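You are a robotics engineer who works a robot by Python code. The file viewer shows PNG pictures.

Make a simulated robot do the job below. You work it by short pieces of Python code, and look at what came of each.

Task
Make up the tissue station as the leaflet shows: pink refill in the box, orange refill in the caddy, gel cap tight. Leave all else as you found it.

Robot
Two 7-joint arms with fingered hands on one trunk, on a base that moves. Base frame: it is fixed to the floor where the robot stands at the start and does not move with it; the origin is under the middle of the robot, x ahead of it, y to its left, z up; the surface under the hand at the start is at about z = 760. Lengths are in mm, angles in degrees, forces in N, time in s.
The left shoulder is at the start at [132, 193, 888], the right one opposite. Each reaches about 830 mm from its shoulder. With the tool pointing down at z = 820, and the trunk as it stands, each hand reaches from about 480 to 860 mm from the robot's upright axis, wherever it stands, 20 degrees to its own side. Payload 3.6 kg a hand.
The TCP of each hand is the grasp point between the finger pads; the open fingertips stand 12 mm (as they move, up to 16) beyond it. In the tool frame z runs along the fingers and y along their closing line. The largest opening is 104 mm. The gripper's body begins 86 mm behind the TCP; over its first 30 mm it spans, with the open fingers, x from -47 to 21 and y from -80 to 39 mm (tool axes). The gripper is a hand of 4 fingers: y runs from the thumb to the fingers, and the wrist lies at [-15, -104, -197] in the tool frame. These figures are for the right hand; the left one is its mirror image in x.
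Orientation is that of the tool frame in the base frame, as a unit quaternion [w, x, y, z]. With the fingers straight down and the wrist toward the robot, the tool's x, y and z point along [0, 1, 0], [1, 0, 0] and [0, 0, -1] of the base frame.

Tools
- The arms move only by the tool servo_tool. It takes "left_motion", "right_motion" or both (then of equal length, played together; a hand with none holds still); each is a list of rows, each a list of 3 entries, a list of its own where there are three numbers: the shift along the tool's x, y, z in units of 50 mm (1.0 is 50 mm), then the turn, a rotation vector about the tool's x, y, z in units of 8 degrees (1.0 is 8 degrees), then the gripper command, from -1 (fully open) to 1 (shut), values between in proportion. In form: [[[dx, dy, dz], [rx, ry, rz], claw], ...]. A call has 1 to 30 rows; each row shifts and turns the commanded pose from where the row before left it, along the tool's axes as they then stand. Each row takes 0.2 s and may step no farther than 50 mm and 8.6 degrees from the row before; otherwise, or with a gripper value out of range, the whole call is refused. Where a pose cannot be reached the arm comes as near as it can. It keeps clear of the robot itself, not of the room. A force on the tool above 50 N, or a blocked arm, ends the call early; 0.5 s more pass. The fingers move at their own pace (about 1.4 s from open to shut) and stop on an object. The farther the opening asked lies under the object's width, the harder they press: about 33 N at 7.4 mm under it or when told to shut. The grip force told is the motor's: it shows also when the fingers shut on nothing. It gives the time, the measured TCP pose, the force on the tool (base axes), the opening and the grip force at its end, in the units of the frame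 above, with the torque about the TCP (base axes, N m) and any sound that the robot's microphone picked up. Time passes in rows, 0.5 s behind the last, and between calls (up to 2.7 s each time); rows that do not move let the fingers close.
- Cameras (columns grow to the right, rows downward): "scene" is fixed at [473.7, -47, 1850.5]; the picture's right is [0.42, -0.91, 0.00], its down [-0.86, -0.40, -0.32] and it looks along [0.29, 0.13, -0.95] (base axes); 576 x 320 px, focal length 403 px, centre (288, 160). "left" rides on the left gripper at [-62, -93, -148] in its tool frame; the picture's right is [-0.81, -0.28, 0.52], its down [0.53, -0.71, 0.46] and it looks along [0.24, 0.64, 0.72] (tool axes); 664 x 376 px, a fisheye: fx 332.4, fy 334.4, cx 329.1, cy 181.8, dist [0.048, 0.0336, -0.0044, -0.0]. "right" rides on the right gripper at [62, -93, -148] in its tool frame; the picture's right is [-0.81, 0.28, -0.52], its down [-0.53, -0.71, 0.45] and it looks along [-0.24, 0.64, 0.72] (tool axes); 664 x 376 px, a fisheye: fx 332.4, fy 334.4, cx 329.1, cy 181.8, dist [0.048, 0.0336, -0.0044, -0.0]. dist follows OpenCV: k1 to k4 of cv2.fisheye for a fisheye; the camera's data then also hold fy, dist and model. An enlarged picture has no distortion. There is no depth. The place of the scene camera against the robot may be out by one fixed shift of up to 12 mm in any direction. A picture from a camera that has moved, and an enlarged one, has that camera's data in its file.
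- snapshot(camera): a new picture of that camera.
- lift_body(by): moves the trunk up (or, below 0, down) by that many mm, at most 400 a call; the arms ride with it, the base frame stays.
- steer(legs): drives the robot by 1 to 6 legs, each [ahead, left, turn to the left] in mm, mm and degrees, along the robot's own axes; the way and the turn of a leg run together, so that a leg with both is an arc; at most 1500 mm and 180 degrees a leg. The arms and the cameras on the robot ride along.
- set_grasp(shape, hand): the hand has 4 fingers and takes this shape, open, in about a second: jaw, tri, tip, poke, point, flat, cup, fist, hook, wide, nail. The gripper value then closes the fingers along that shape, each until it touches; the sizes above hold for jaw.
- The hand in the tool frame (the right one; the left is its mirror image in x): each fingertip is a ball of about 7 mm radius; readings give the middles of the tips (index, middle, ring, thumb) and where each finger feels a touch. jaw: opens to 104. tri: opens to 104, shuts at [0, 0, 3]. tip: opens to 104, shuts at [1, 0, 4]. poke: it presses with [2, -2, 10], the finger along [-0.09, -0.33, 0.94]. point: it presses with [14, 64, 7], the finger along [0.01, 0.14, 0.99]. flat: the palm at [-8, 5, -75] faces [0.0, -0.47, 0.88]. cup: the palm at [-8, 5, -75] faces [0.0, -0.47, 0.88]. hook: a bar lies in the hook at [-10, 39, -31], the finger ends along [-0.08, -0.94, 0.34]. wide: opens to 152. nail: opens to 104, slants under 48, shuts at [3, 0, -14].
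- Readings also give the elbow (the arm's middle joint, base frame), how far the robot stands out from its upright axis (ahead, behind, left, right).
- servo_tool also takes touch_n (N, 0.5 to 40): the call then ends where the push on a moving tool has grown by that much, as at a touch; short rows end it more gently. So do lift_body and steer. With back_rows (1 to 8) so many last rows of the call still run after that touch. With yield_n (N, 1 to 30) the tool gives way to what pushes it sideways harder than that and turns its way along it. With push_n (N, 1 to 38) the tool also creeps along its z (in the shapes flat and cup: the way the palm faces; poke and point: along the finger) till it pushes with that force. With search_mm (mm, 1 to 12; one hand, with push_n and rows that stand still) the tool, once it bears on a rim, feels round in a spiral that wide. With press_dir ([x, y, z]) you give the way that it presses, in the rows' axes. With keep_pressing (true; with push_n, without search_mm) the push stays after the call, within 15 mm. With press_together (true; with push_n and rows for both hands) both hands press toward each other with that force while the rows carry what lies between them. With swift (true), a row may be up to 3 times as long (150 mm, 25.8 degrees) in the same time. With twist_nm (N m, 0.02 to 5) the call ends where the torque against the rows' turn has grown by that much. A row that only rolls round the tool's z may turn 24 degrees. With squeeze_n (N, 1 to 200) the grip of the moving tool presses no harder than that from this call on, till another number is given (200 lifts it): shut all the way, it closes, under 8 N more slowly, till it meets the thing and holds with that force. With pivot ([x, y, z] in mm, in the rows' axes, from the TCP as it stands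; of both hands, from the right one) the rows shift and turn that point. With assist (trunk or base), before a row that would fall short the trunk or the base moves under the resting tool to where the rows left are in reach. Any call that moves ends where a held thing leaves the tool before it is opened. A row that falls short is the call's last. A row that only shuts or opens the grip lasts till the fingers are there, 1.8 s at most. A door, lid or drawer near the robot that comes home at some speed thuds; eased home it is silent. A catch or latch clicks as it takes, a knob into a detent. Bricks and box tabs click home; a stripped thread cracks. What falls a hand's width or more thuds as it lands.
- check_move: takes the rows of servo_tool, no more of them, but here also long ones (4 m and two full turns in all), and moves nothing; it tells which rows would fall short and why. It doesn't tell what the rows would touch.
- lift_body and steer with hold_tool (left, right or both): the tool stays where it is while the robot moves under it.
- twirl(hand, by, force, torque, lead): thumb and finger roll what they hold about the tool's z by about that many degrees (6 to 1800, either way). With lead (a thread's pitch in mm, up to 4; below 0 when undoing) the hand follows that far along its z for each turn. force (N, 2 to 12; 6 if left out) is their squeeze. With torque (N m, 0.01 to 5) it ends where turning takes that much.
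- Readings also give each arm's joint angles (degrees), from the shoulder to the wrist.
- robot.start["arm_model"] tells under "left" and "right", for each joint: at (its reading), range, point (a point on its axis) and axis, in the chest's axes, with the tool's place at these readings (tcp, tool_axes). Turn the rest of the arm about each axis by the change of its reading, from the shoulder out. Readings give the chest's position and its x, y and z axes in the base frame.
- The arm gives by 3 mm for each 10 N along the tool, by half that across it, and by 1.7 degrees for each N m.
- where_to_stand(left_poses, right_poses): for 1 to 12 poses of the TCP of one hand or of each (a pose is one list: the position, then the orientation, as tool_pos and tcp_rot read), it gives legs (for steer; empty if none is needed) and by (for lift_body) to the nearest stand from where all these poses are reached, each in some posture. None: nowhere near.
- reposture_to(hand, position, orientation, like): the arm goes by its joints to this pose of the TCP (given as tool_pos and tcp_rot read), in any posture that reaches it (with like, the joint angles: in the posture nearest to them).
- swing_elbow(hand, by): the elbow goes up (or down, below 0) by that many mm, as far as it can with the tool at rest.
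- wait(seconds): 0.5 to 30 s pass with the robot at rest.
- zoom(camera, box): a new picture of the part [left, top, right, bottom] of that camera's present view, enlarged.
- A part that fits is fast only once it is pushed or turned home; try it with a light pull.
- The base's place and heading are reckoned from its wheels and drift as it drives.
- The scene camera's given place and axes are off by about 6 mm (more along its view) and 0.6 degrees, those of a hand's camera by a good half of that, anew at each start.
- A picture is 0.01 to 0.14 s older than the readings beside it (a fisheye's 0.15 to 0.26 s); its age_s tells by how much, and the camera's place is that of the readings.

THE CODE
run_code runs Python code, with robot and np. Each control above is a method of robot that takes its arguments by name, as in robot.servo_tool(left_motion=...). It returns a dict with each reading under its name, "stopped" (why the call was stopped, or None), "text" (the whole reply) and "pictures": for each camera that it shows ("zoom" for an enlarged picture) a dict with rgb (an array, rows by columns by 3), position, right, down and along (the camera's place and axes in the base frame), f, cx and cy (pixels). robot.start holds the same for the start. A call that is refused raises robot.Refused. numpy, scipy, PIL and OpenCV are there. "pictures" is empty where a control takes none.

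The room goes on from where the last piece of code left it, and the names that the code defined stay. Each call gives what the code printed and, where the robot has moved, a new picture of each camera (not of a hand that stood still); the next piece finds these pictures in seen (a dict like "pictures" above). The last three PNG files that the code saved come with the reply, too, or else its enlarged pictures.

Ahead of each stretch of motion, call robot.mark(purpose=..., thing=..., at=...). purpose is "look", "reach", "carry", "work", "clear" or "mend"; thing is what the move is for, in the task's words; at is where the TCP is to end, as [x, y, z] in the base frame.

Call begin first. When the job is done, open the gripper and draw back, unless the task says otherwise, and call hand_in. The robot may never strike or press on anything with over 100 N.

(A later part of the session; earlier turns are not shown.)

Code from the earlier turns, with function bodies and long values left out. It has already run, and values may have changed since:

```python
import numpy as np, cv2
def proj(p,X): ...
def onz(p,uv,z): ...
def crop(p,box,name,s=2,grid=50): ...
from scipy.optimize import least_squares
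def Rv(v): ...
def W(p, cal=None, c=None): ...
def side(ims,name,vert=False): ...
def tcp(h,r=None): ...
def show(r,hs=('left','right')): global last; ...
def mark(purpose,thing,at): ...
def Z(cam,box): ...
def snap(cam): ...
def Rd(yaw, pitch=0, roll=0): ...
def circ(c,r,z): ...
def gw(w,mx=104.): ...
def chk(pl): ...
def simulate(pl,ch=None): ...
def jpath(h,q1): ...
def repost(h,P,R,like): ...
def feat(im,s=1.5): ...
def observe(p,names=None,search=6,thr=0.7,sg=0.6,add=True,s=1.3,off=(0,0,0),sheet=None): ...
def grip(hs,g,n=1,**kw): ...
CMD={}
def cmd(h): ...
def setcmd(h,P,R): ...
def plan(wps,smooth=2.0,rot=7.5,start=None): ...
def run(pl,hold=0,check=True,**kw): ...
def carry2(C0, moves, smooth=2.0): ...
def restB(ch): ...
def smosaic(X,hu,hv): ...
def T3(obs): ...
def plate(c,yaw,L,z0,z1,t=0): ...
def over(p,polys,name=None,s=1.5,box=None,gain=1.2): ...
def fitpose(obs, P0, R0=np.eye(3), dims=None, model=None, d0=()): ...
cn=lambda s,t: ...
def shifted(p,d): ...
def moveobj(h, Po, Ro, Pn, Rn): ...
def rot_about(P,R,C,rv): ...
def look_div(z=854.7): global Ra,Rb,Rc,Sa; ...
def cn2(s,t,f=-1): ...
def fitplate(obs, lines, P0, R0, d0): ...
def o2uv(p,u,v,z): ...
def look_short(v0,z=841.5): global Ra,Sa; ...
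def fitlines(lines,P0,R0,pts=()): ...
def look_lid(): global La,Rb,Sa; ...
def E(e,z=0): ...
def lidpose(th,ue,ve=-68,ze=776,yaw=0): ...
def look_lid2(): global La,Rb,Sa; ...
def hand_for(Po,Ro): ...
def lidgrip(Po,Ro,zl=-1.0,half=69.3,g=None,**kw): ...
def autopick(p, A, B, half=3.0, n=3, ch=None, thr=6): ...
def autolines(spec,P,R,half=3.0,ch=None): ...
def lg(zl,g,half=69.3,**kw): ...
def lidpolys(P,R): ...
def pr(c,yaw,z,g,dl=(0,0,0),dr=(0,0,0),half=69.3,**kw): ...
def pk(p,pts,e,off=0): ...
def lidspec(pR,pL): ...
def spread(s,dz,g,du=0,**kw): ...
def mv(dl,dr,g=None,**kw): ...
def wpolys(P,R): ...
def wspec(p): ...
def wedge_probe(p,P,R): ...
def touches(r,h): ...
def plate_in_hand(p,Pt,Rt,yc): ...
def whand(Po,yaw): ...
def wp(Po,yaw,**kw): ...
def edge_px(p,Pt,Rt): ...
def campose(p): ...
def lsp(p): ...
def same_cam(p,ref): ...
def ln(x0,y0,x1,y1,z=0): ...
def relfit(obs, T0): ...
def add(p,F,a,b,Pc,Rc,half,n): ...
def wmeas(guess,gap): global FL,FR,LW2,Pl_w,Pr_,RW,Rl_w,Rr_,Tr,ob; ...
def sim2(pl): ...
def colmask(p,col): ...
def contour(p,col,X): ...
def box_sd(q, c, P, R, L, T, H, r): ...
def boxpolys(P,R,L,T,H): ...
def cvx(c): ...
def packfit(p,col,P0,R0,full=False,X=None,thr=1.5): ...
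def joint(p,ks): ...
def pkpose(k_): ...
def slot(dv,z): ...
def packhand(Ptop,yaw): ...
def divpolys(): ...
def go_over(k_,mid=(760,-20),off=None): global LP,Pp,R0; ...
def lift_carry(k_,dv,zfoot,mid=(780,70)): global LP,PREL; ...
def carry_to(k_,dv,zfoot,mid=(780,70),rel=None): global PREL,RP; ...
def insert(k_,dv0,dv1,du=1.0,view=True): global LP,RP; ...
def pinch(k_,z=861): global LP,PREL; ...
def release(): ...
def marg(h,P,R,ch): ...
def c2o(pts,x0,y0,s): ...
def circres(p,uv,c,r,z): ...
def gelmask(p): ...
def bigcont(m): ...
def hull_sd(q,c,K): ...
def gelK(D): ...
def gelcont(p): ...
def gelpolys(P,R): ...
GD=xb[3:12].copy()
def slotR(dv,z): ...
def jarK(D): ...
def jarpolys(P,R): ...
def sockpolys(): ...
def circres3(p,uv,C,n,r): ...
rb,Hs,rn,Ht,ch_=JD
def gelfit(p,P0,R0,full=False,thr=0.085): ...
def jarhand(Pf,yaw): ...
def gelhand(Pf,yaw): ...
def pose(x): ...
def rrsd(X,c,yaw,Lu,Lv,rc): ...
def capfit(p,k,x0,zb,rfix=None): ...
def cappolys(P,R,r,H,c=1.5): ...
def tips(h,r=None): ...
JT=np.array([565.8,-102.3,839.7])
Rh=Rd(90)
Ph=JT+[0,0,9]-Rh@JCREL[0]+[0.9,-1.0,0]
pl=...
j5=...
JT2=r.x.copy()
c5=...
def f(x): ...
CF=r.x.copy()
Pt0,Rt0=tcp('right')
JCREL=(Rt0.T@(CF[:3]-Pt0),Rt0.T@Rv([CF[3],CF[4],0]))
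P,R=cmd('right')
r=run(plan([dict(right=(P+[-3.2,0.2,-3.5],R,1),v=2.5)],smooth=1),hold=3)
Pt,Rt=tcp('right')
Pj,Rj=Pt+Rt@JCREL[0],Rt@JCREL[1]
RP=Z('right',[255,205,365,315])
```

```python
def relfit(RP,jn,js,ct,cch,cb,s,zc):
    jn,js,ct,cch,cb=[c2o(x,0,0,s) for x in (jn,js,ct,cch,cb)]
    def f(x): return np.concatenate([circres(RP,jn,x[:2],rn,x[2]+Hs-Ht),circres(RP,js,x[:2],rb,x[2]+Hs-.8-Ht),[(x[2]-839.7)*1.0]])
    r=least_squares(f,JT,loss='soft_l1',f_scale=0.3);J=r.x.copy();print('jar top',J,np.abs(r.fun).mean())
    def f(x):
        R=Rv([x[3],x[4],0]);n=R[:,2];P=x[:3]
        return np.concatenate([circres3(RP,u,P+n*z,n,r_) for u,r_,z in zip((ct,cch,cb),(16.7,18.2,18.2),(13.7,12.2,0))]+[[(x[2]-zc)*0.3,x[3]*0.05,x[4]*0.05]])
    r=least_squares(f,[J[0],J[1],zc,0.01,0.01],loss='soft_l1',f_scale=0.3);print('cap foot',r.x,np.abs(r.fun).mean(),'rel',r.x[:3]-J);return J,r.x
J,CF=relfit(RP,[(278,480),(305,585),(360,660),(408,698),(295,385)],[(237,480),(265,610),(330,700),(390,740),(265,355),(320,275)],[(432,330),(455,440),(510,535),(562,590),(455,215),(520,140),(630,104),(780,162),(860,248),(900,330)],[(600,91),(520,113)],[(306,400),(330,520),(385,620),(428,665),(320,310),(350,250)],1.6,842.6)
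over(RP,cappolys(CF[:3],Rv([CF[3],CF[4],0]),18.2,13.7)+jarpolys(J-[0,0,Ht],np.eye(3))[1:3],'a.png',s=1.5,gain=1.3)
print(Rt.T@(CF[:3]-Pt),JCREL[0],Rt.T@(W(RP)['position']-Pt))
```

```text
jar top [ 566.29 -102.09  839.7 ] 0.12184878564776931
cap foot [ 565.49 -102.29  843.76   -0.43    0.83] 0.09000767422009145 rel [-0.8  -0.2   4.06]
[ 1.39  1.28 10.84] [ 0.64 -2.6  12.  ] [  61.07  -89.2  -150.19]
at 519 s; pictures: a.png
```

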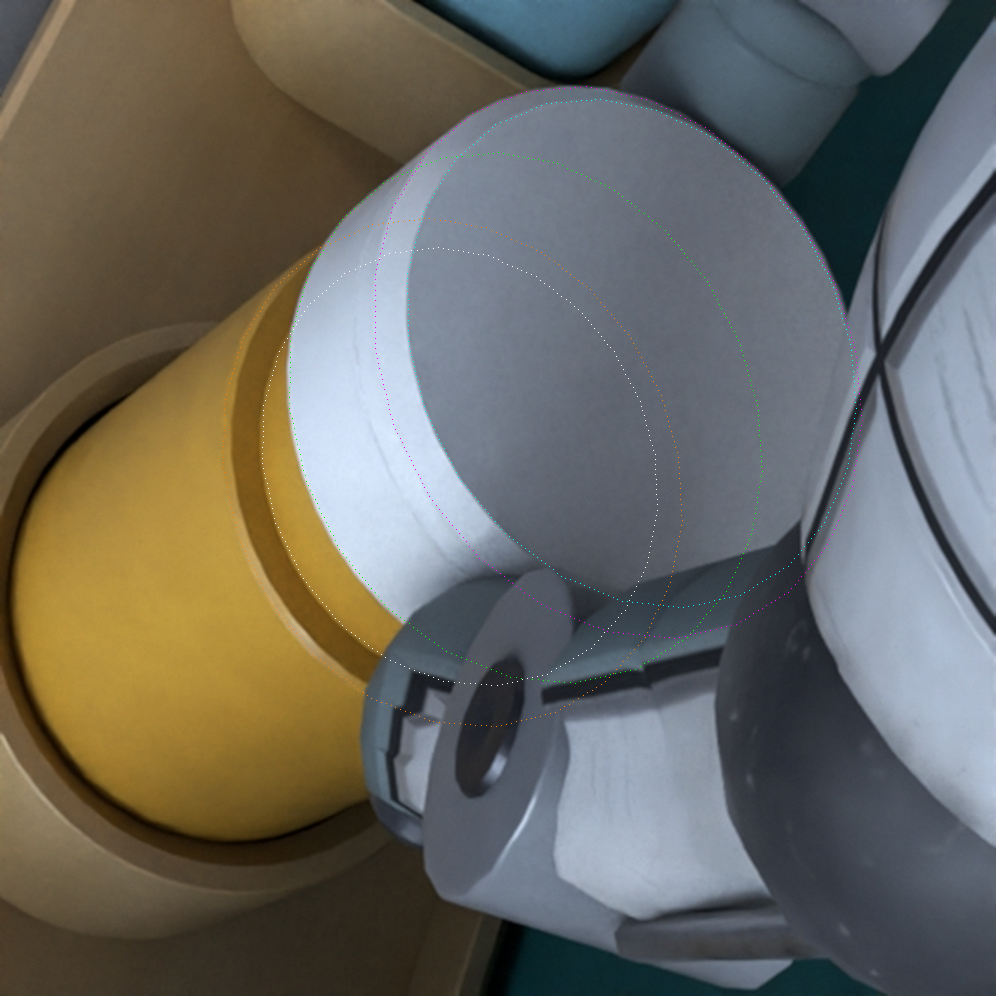

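```python
P,R=cmd('right');mark('work','jar cap',P+[0.4,0,-14])
r=run(plan([dict(right=(P+[0.4,0,-14],R,1),v=2)],smooth=1),touch_n=3.5)
RP=Z('right',[255,205,365,315]);crop(RP,[0,0,664,664],'a.png',s=1.6)
```

```text
9 rows: every row is in reach
STOPPED stopped in row 9 (right hand): the force on the tool changed by as much as was asked; the commanded pose now lies on the row's line, as far along as the tool got
r P[ 568.04 -103.54  844.6 ] yaw 90.0 tilt 0.3 F[-0.04 -0.2   2.4 ] M[0.0, -0.03, -0.01] w 28.3 g 6.3 elb[ 406.54 -436.5  1033.9 ] q[ 75  50 -62 115  85 -64 -37]
t 521.1 left_touch: [[-0.4, 13.2, 4.0], -, -, [0.2, -13.1, 3.1]] | right_touch: [[0.8, 15.6, 4.2], -, -, [1.3, -19.8, 3.4]] | right joints allow a turn about the tool's z of: [110.0, -160.0] | stopped in row 9 (right hand): the force on the tool changed by as much as was asked; the commanded pose now lies on the row's line, as far along as the tool got
  off r [ 2.14 -1.84  1.1 ] [-0.22, 0.14, -0.05]
at 521 s; pictures: scene, right, a.png
```

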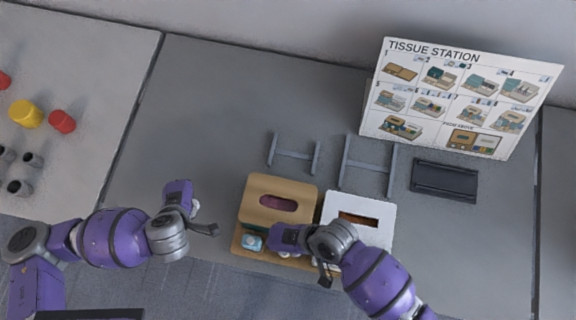

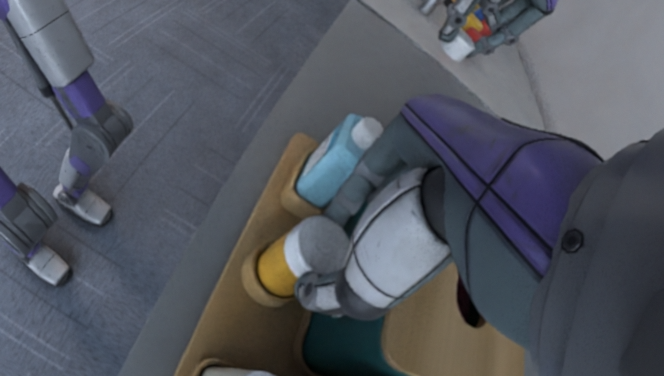

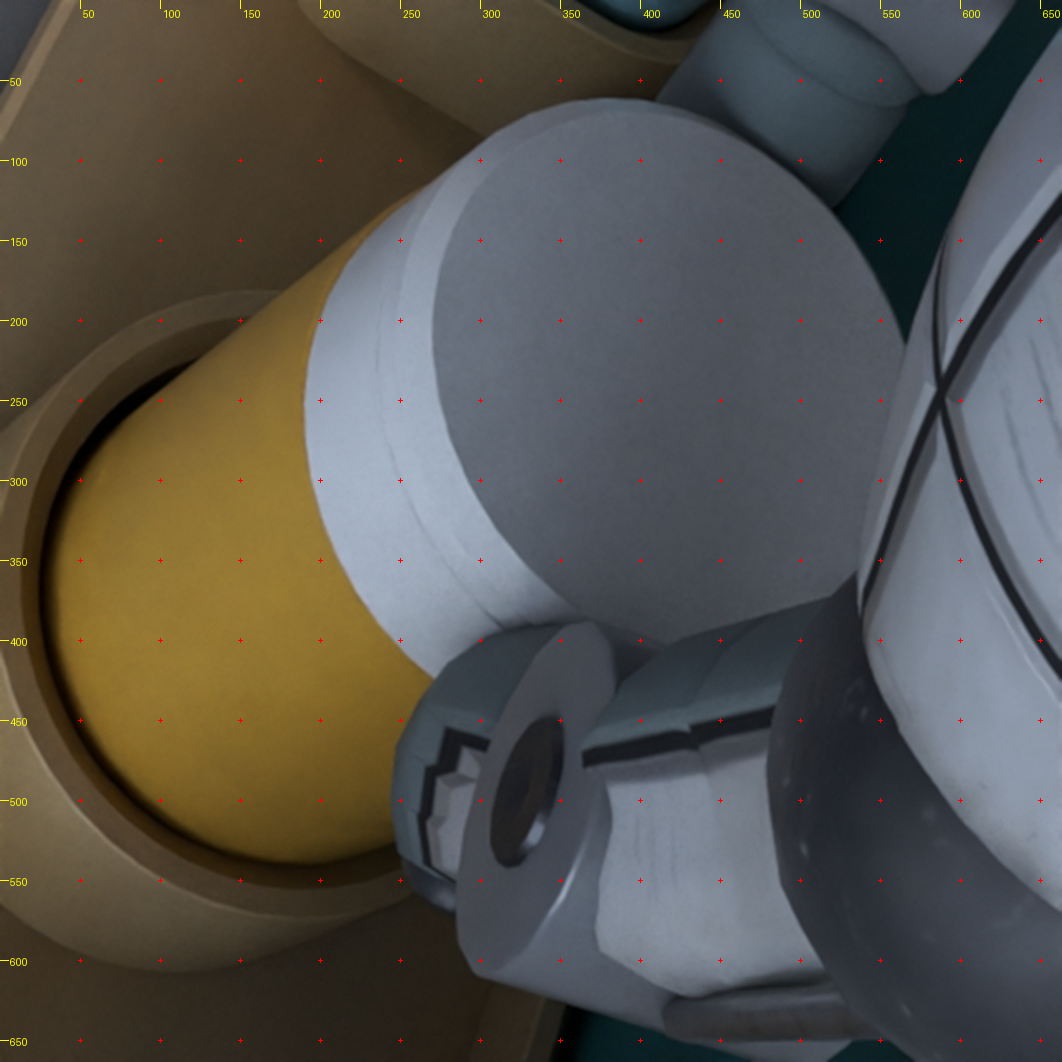

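```python
P,R=cmd('right');P=P+[-1.6,1.2,0];mark('work','jar cap',P+[0,0,12])
r=run(plan([dict(right=(P+[1.6,-1.2,0],R,gw(48)),n=3),dict(right=(P+[0,0,19],R,gw(48)),v=9),dict(right=(P+[0,0,19],R,1),n=4),dict(right=(P+[0,0,17],R,1),n=2)],smooth=0))
print(r['right_fingertips'])
r=robot.servo_tool(right_motion=[[[0,0,0],[0,0,0],1]]*9,push_n=18);CMD.pop('right',None);show(r,['right']);print(r['right_fingertips'])
RP=Z('right',[235,205,365,335]);over(RP,[],'a.png',s=1.4,gain=1.3)
```

```text
12 rows: every row is in reach
r P[ 566.58 -102.73  860.4 ] yaw 90.0 tilt 0.4 F[-0.2   0.04 -0.8 ] M[-0.02, 0.04, -0.04] w 0.0 g 10.0 elb[ 408.73 -434.81 1038.  ] q[ 77  51 -62 116  86 -65 -35]
t 527.1 left_touch: [[-0.1, 12.9, 4.6], -, -, [-0.8, -14.5, 3.2]] | right joints allow a turn about the tool's z of: [110.0, -150.0] | heard: snap
  off r [ 0.13 -0.39 -1.2 ] [-0.1, 0.13, -0.0]
[[5.6, 2.4, 4.4], [-8.8, -3.7, -50.8], [-25.8, -6.9, -58.8], [0.3, -6.3, 3.5]]
r P[ 567.38 -103.3   857.3 ] yaw 89.8 tilt 0.3 F[-1.06 -3.66 17.6 ] M[-0.26, 0.04, -0.03] w 0.0 g 9.6 elb[ 406.65 -434.48 1042.1 ] q[ 76  50 -62 116  86 -65 -36]
t 529.5 left_mean force: [-0.05, -0.07, -0.14] | left_touch: [[0.2, 13.1, 3.6], -, -, [0.0, -14.4, 2.0]] | right_mean force: [-0.64, -3.09, 16.29] | right_touch: [-, -, -, [2.3, -7.5, 10.2]] | right joints allow a turn about the tool's z of: [110.0, -160.0]
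[[1.1, 4.5, 3.3], [-9.2, -3.6, -54.2], [-24.2, -6.0, -61.3], [-0.1, -5.7, 4.0]]
at 530 s; pictures: scene, right, a.png
```

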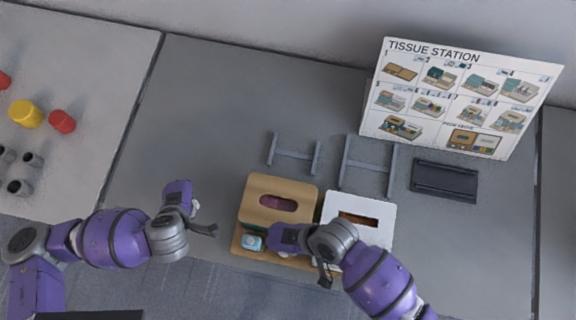

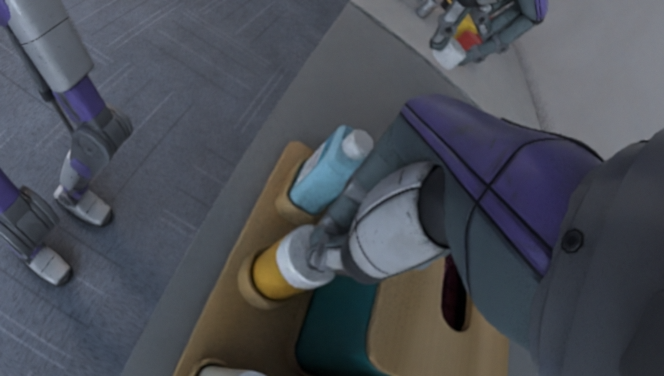

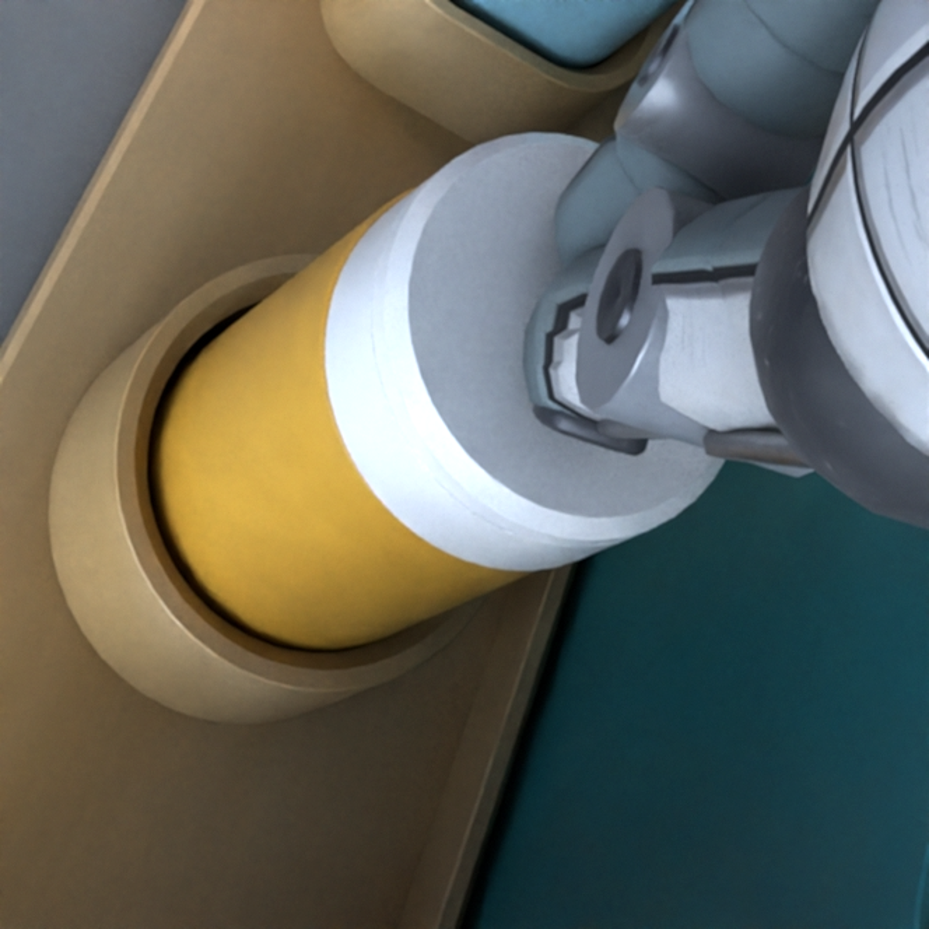

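```python
GN=np.array([564.6,-20.2,865.3]);GCREL=(np.array([1.5,-0.4,16.5]),Rd(0).T)
P,R=cmd('right');Pl,Rl=cmd('left');Rh=Rd(15);Ph=GN+[0,0,8]-Rh@GCREL[0]
pl=plan([dict(right=(P+[0,0,25],Rd(90),1),left=(Pl,Rl,1),v=14),dict(right=([560,-140,922],Rd(90),gw(20)),left=(Pl+[-8,-10,2],Rd(23),1),v=28),
 dict(right=([545,-275,922],Rd(90),gw(70)),left=([572,20,908],Rd(16),1),v=30),dict(left=(Ph+[0,0,12],Rh,1),v=20),dict(left=(Ph,Rh,1),v=8)])
simulate(pl);mark('carry','gel cap',Ph)
r=run(pl,hold=3)
LP=Z('left',[275,195,405,325]);crop(LP,[0,0,664,664],'a.png',s=1.7)
print(proj(W(snap('right')),GN)) if 'snap' in globals() else None
```

```text
left least margin 3 lowest elbow 1032 end [ 108.   18.  -99.  127.   44. -106.  121.]
right least margin 24 lowest elbow 1040 end [ 73.  79. -50. 115. 113. -70. -63.]
14 rows: every row is in reach
l P[565.54 -24.51 890.8 ] yaw 15.4 tilt 0.3 F[ 0.41  0.02 -0.3 ] M[-0.0, -0.02, 0.02] w 21.1 g 10.4 elb[ 521.74  247.11 1085.3 ] q[ 101   18  -93  127   39 -111  116]
r P[ 543.33 -274.57  915.2 ] yaw 90.0 tilt 0.3 F[ 0.88  0.33 -0.9 ] M[-0.02, -0.01, 0.0] w 72.0 g 0.1 elb[ 298.86 -513.15 1127.4 ] q[ 71  79 -50 115 113 -69 -64]
t 533.5 left_mean force: [-0.27, 0.3, 0.07] | left_touch: [[0.1, 13.1, 3.5], -, -, [0.0, -13.6, 3.1]] | right_mean force: [0.1, 0.07, 0.02] | left joints allow a turn about the tool's z of: [280.0, -50.0] | right joints allow a turn about the tool's z of: [70.0, -150.0]
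  off l [ 0.16 -2.96  1.  ] [-0.24, -0.09, 0.43]
  off r [-1.67  0.43 -6.8 ] [0.14, 0.22, -0.05]
[380.35  88.84]
at 534 s; pictures: scene, right, left, a.png
```

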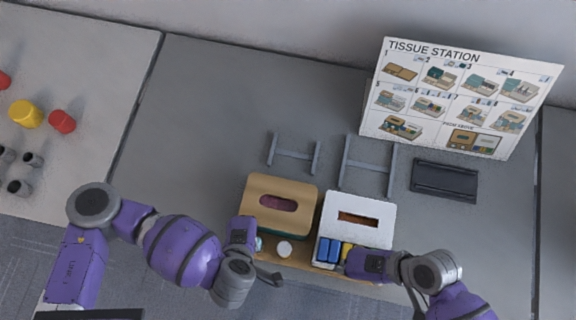

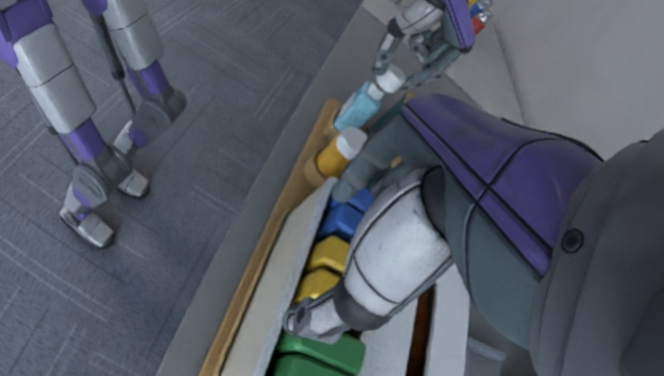

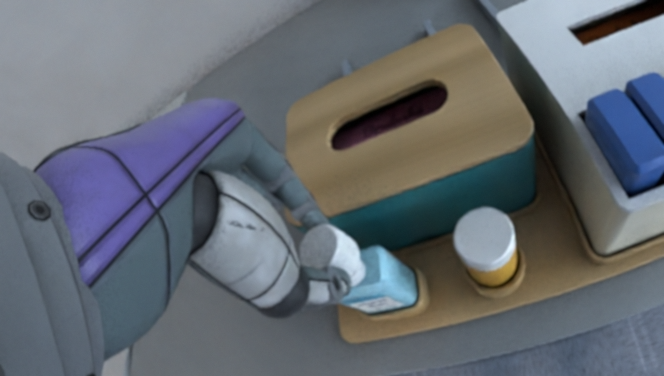

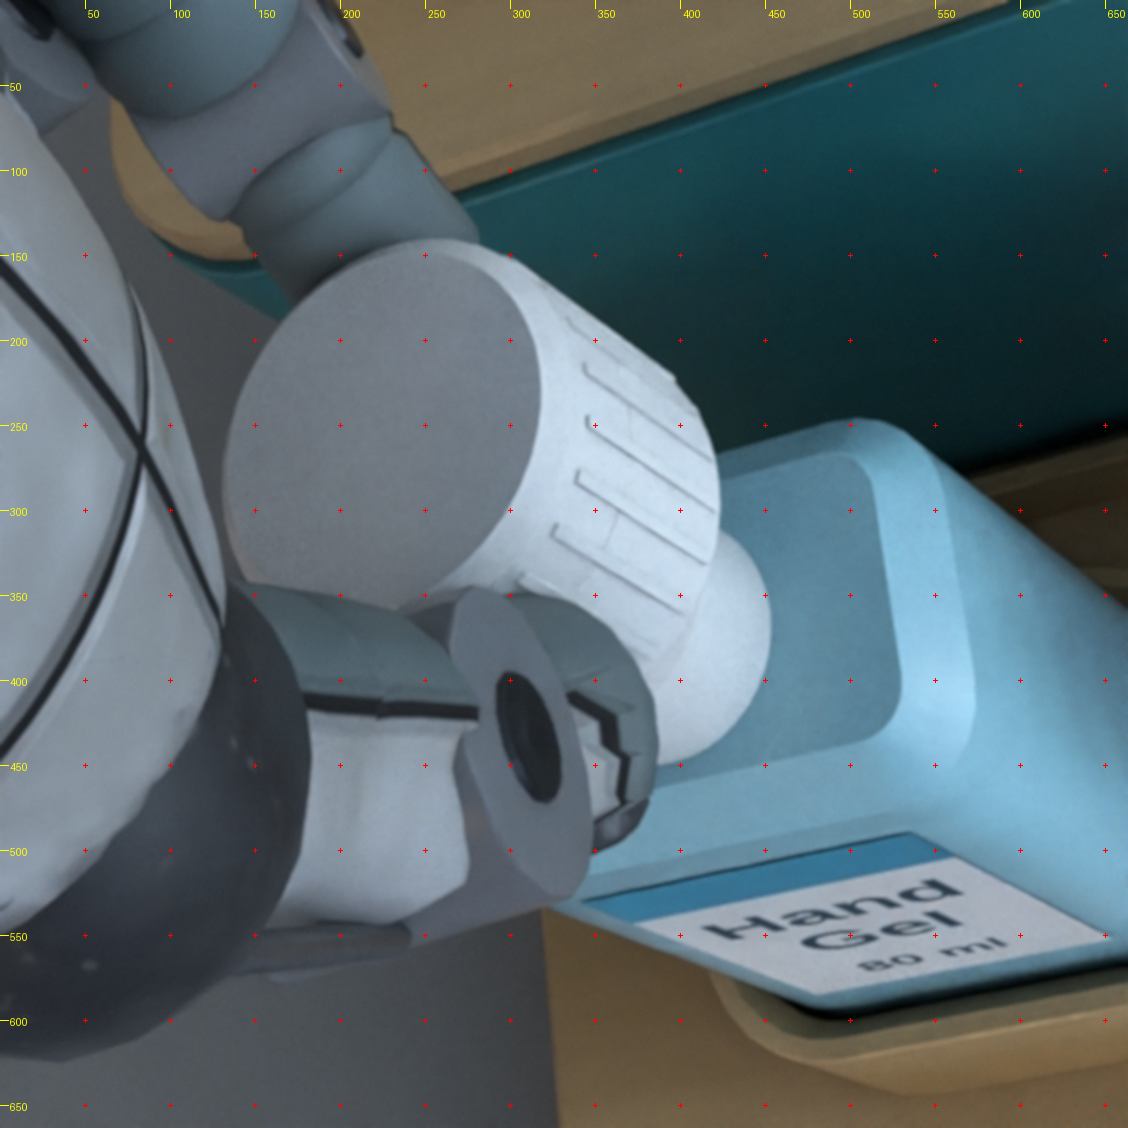

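```python
RP=Z('right',[345,48,425,128]);crop(RP,[0,0,664,664],'a.png',s=1.7)
ct=c2o([(541,400),(520,490),(470,560),(410,603),(520,305),(470,257),(420,250),(330,278),(260,355),(230,460),(235,530)],0,0,1.7);cch=c2o([(440,238),(222,490)],0,0,1.7);cb=c2o([(720,500),(700,410),(705,570),(650,665)],0,0,1.7)
nb=c2o([(771,630),(750,555),(725,533),(745,710),(700,752),(660,764)],0,0,1.7);sh=c2o([(720,480),(800,460),(850,457),(875,500),(900,680),(880,730),(760,765),(660,787)],0,0,1.7)
q=W(LP);L_,T_,H_,rc_,c_=GD[:5]
def f(x): return np.concatenate([circres(LP,nb,x[:2],GD[6],x[2]),rrsd(np.array([onz(q,a,x[2]) for a in sh]),x[:2],x[3],T_-2*c_,L_-2*c_,rc_-c_),[(x[2]-852.6)*0.5]])
r=least_squares(f,[564.6,-20.2,852.6,0.3],loss='soft_l1',f_scale=0.3);print('neck base',r.x,np.abs(r.fun).mean());NB=r.x.copy()
Pt,Rt=tcp('left');Pc=Pt+Rt@GCREL[0]
def f(x):
    R=Rv([x[3],x[4],0]);n=R[:,2];P=x[:3]
    return np.concatenate([circres3(LP,u,P+n*z,n,r_) for u,r_,z in zip((ct,cch,cb),(12.05,13.6,13.6),(21.5,19.95,0))]+[[(x[2]-Pc[2])*0.3,x[3]*0.05,x[4]*0.05]])
r=least_squares(f,list(Pc)+[0.01,0.01],loss='soft_l1',f_scale=0.3);print('cap foot',r.x,np.abs(r.fun).mean(),'in tool',Rt.T@(r.x[:3]-Pt));CF=r.x.copy()
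pol=cappolys(CF[:3],Rv([CF[3],CF[4],0]),13.6,21.5)+[circ(NB[:2],GD[6],NB[2]),circ(NB[:2],GD[6],NB[2]+11.4)]
side([over(LP,pol,s=1.3),over(RP,pol,s=1.3)],'b.png')
```

```text
neck base [563.27 -20.85 852.72   0.01] 0.0746436825440919
cap foot [565.1  -23.88 875.47  -0.32  -0.26] 0.10475832500539999 in tool [ 0.79 -0.26 15.33]
at 534 s; pictures: a.png, b.png
```

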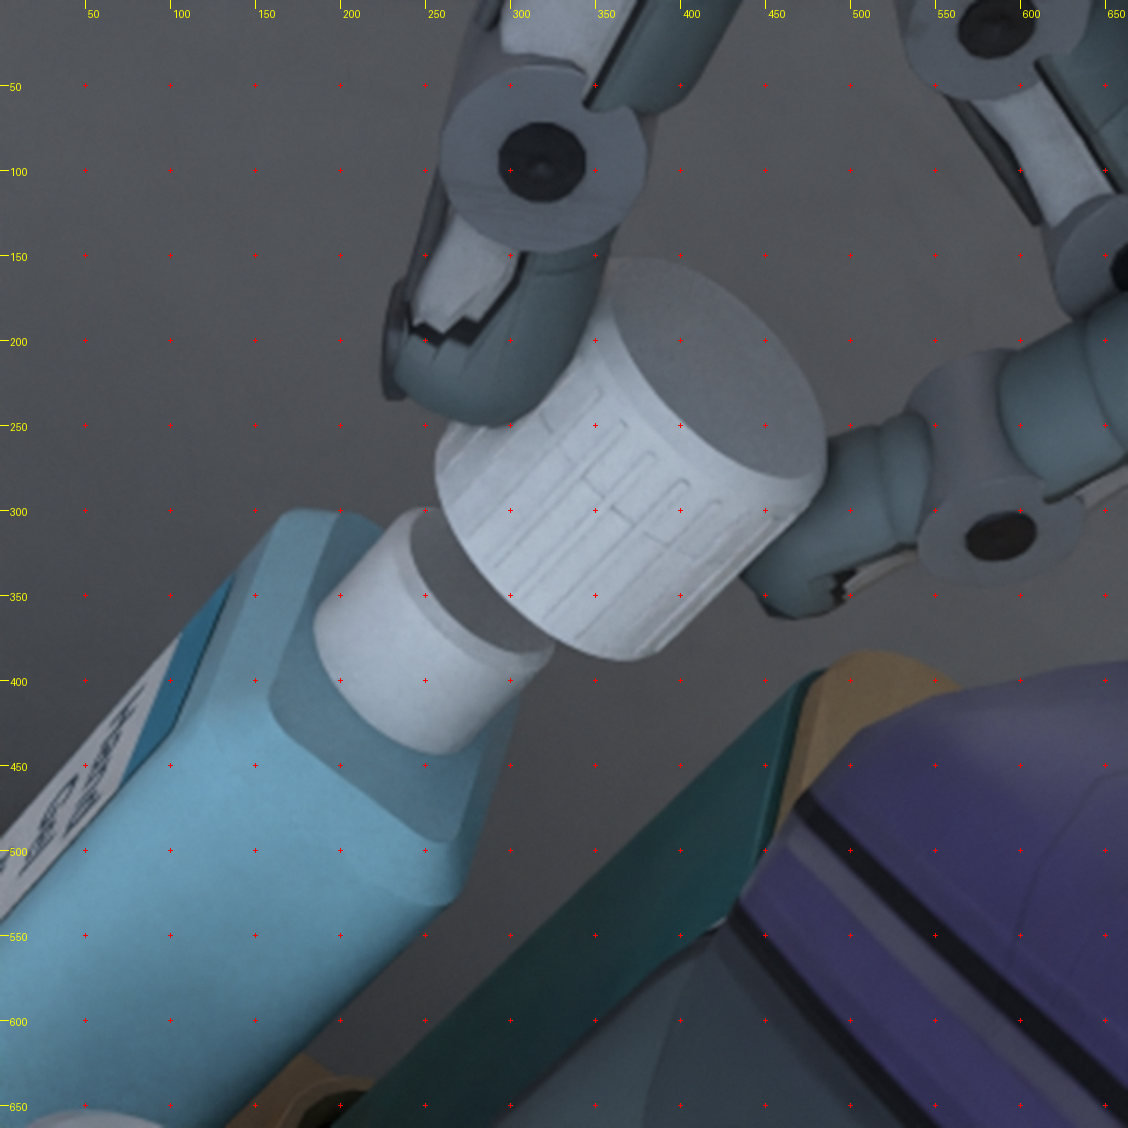

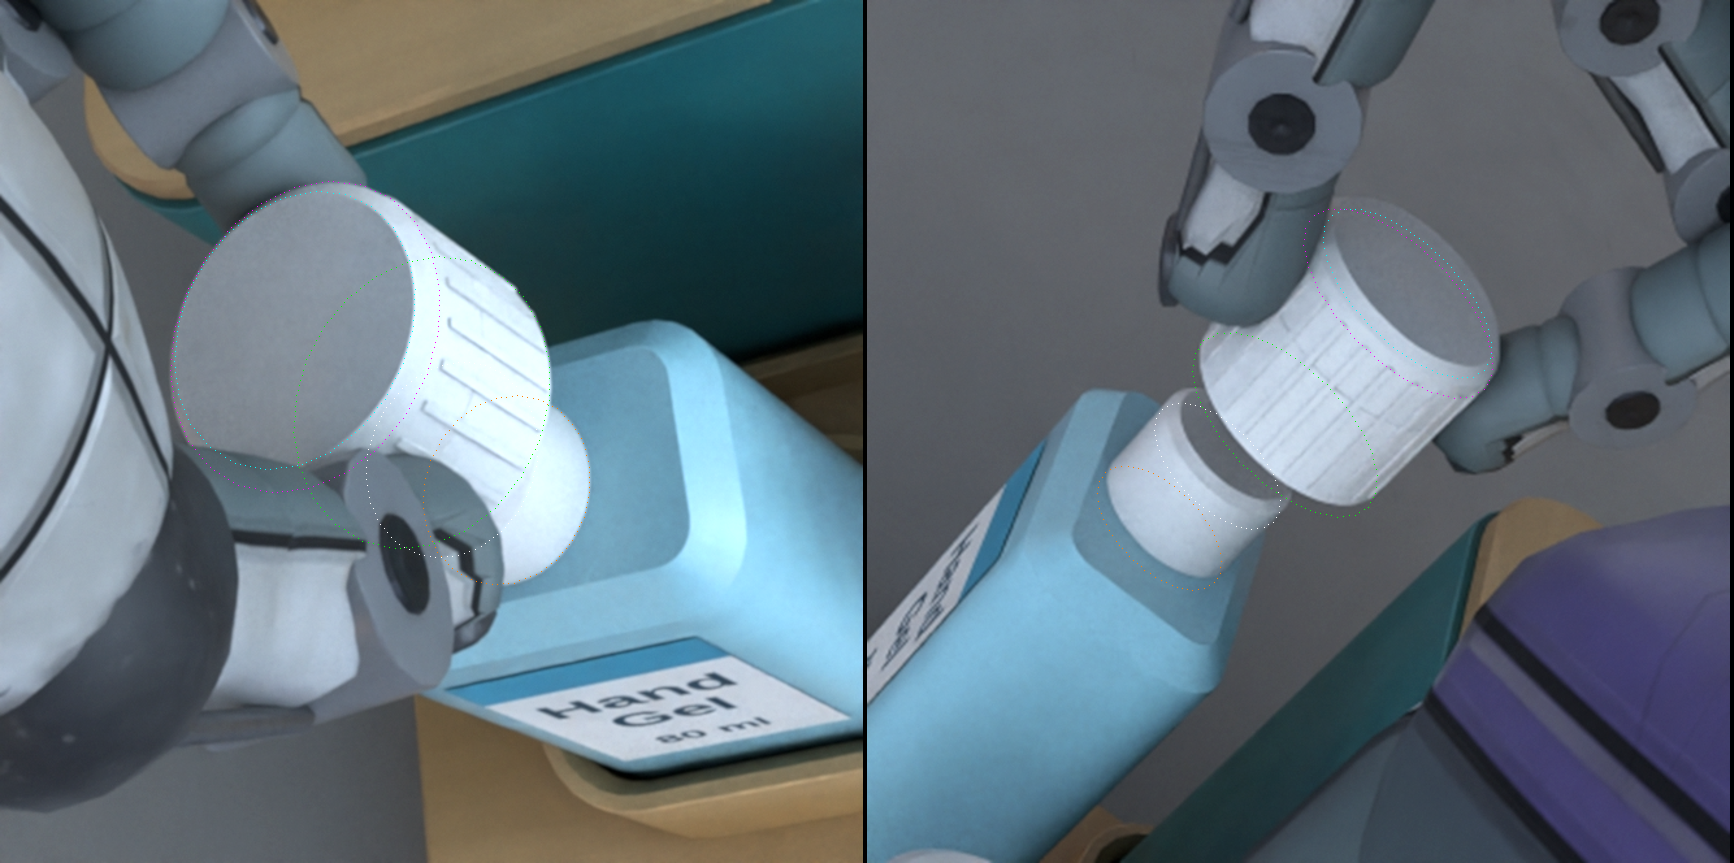

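```python
GCREL=(np.array([0.8,-0.3,15.6]),Rd(0).T)
P,R=cmd('left');mark('carry','gel cap',P+[-1.8,3.0,-7.5])
r=run(plan([dict(left=(P+[-1.9,3.2,-7.5],R,1),v=3)],smooth=1),hold=3)
LP=Z('left',[275,195,405,325]);RP=Z('right',[345,48,425,128])
Pt,Rt=tcp('left');Pc=Pt+Rt@GCREL[0];print('cap foot',Pc,'rel',Pc-NB[:3])
pol=cappolys(Pc,np.eye(3),13.6,21.5)+[circ(NB[:2],GD[6],NB[2]),circ(NB[:2],GD[6],NB[2]+11.4)]
crop(LP,[100,100,600,600],'a.png',s=2.2);crop(RP,[130,130,530,530],'b.png',s=2.5)
```

```text
4 rows: every row is in reach
l P[565.21 -20.66 883.1 ] yaw 15.3 tilt 0.1 F[ 0.83  0.54 -0.1 ] M[0.01, -0.01, 0.03] w 21.1 g 10.2 elb[ 533.06  245.09 1109.2 ] q[ 107   18 -100  127   43 -107  122]
t 535.0 left_mean force: [-0.41, 0.06, 0.06] | left_touch: [[-0.7, 13.1, 4.2], -, -, [-0.2, -14.5, 3.1]] | right_mean force: [0.21, 0.11, -0.21] | left joints allow a turn about the tool's z of: [90.0, -50.0]
  off l [ 1.73 -2.32  0.8 ] [0.08, -0.08, 0.27]
cap foot [564.73 -19.95 867.5 ] rel [ 1.46  0.9  14.78]
at 535 s; pictures: scene, left, a.png, b.png
```

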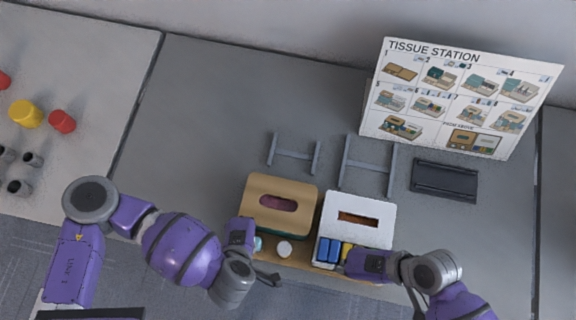

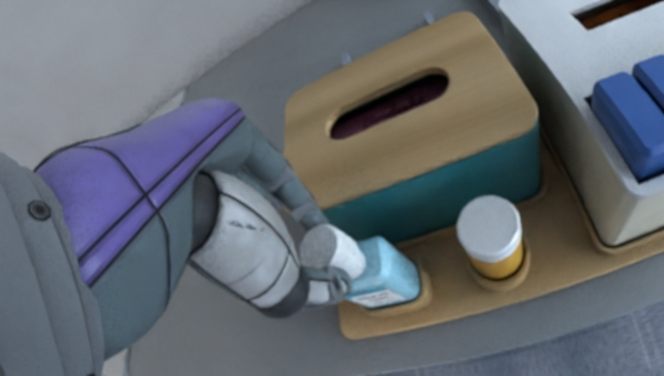

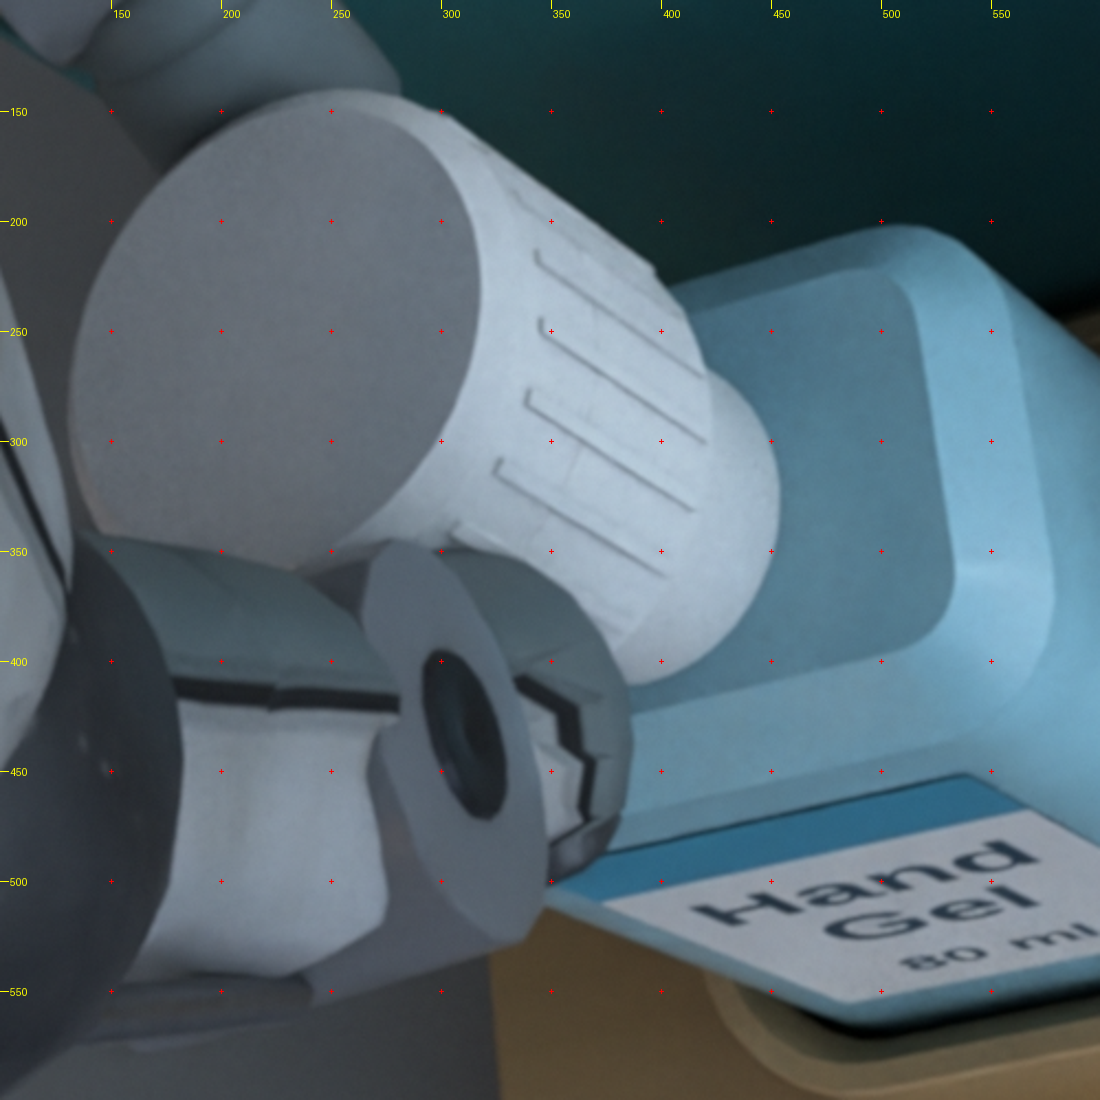

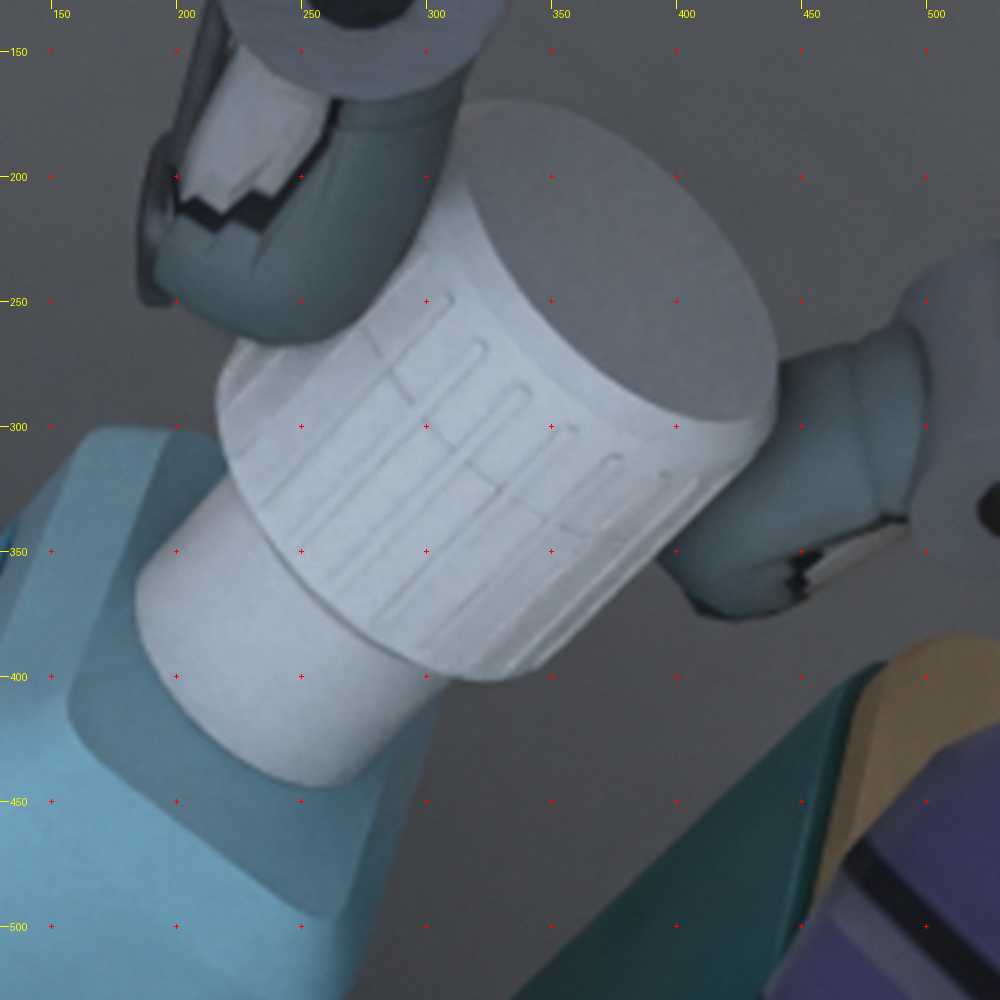

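```python
A_=[c2o(x,100,100,2.2) for x in ([(481,290),(455,410),(395,495),(330,548),(455,165),(390,115),(330,110),(230,135),(130,215),(78,350),(85,470)],[(713,420),(690,320),(695,510),(630,635)],[(780,500),(752,410),(715,372),(745,610),(690,665),(635,685)],[(700,310),(800,278),(865,267),(910,305),(955,565),(925,635),(780,678),(640,714)])]
B_=[c2o(x,130,130,2.5) for x in ([(465,170),(520,295),(610,380),(720,422),(775,385),(735,255),(640,150),(520,103)],[(216,405),(245,505),(320,598),(410,662),(490,681)],[(135,600),(175,690),(250,765),(320,787)],[(68,705),(100,755),(200,830),(315,916),(342,900),(110,590),(165,440)])]
def jointfit(obs,gap0):
    def f(x):
        o=[];R=Rv([x[3],x[4],0]);n=R[:,2]
        for i,(p,D) in enumerate(obs):
            N=x[6+3*i:9+3*i];P=N+x[:3];q=W(p)
            o+=[circres3(p,D[0],P+n*21.5,n,12.05),circres3(p,D[1],P,n,13.6)]
            if len(D[2]): o.append(circres(p,D[2],N[:2],GD[6],N[2]))
            o+=[rrsd(np.array([onz(q,a,N[2]) for a in D[3]]),N[:2],x[5],T_-2*c_,L_-2*c_,rc_-c_),[(N[2]-852.7)*0.4]]
        return np.concatenate(o+[x[3:6]*0.03])
    r=least_squares(f,[0.01,0.01,gap0,0.01,0.01,0.01]+list(NB[:3])*len(obs),loss='soft_l1',f_scale=0.3);print('cap foot - neck base',r.x[:3],'tilt',r.x[3:5],'bottle yaw',r.x[5],r.x[6:],np.abs(r.fun).mean());return r.x
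X=jointfit([(LP,A_),(RP,B_)],15)
```

```text
cap foot - neck base [-0.43  1.45 13.89] tilt [0.38 0.69] bottle yaw 0.15991566901823467 [563.95 -21.33 854.2  563.46 -19.82 854.29] 0.16444685025848377
at 535 s; pictures: none, as the robot has not moved
```

```python
P,R=cmd('left');mark('work','gel cap',P+[0.4,-1.3,-14]);z0=tcp('left')[0][2]
r=run(plan([dict(left=(P+[0.4,-1.4,-0.5],R,1),v=1),dict(left=(P+[0.4,-1.4,-16],R,1),v=2)],smooth=1),touch_n=3.5)
print('went down',z0-tcp('left')[0][2])
RP=Z('right',[345,48,425,128]);LP=Z('left',[275,195,405,325]);crop(RP,[110,130,510,530],'b.png',s=2.5);crop(LP,[100,100,600,600],'a.png',s=2.2)
```

```text
11 rows: every row is in reach
STOPPED stopped in row 9 (left hand): the force on the tool changed by as much as was asked; the commanded pose now lies on the row's line, as far along as the tool got
l P[564.67 -21.27 874.9 ] yaw 15.3 tilt 0.1 F[-1.06 -0.7   0.9 ] M[-0.01, -0.02, 0.04] w 21.4 g 9.8 elb[ 532.83  242.48 1116.8 ] q[ 109   18 -103  126   43 -104  124]
t 537.2 left_touch: [[-0.1, 13.3, 3.9], -, -, [0.0, -13.5, 3.1]] | left joints allow a turn about the tool's z of: [90.0, -50.0] | stopped in row 9 (left hand): the force on the tool changed by as much as was asked; the commanded pose now lies on the row's line, as far along as the tool got
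  off l [ 0.8  -1.52  8.6 ] [0.08, -0.08, 0.27]
went down 8.200000000000045
at 537 s; pictures: scene, left, b.png, a.png
```

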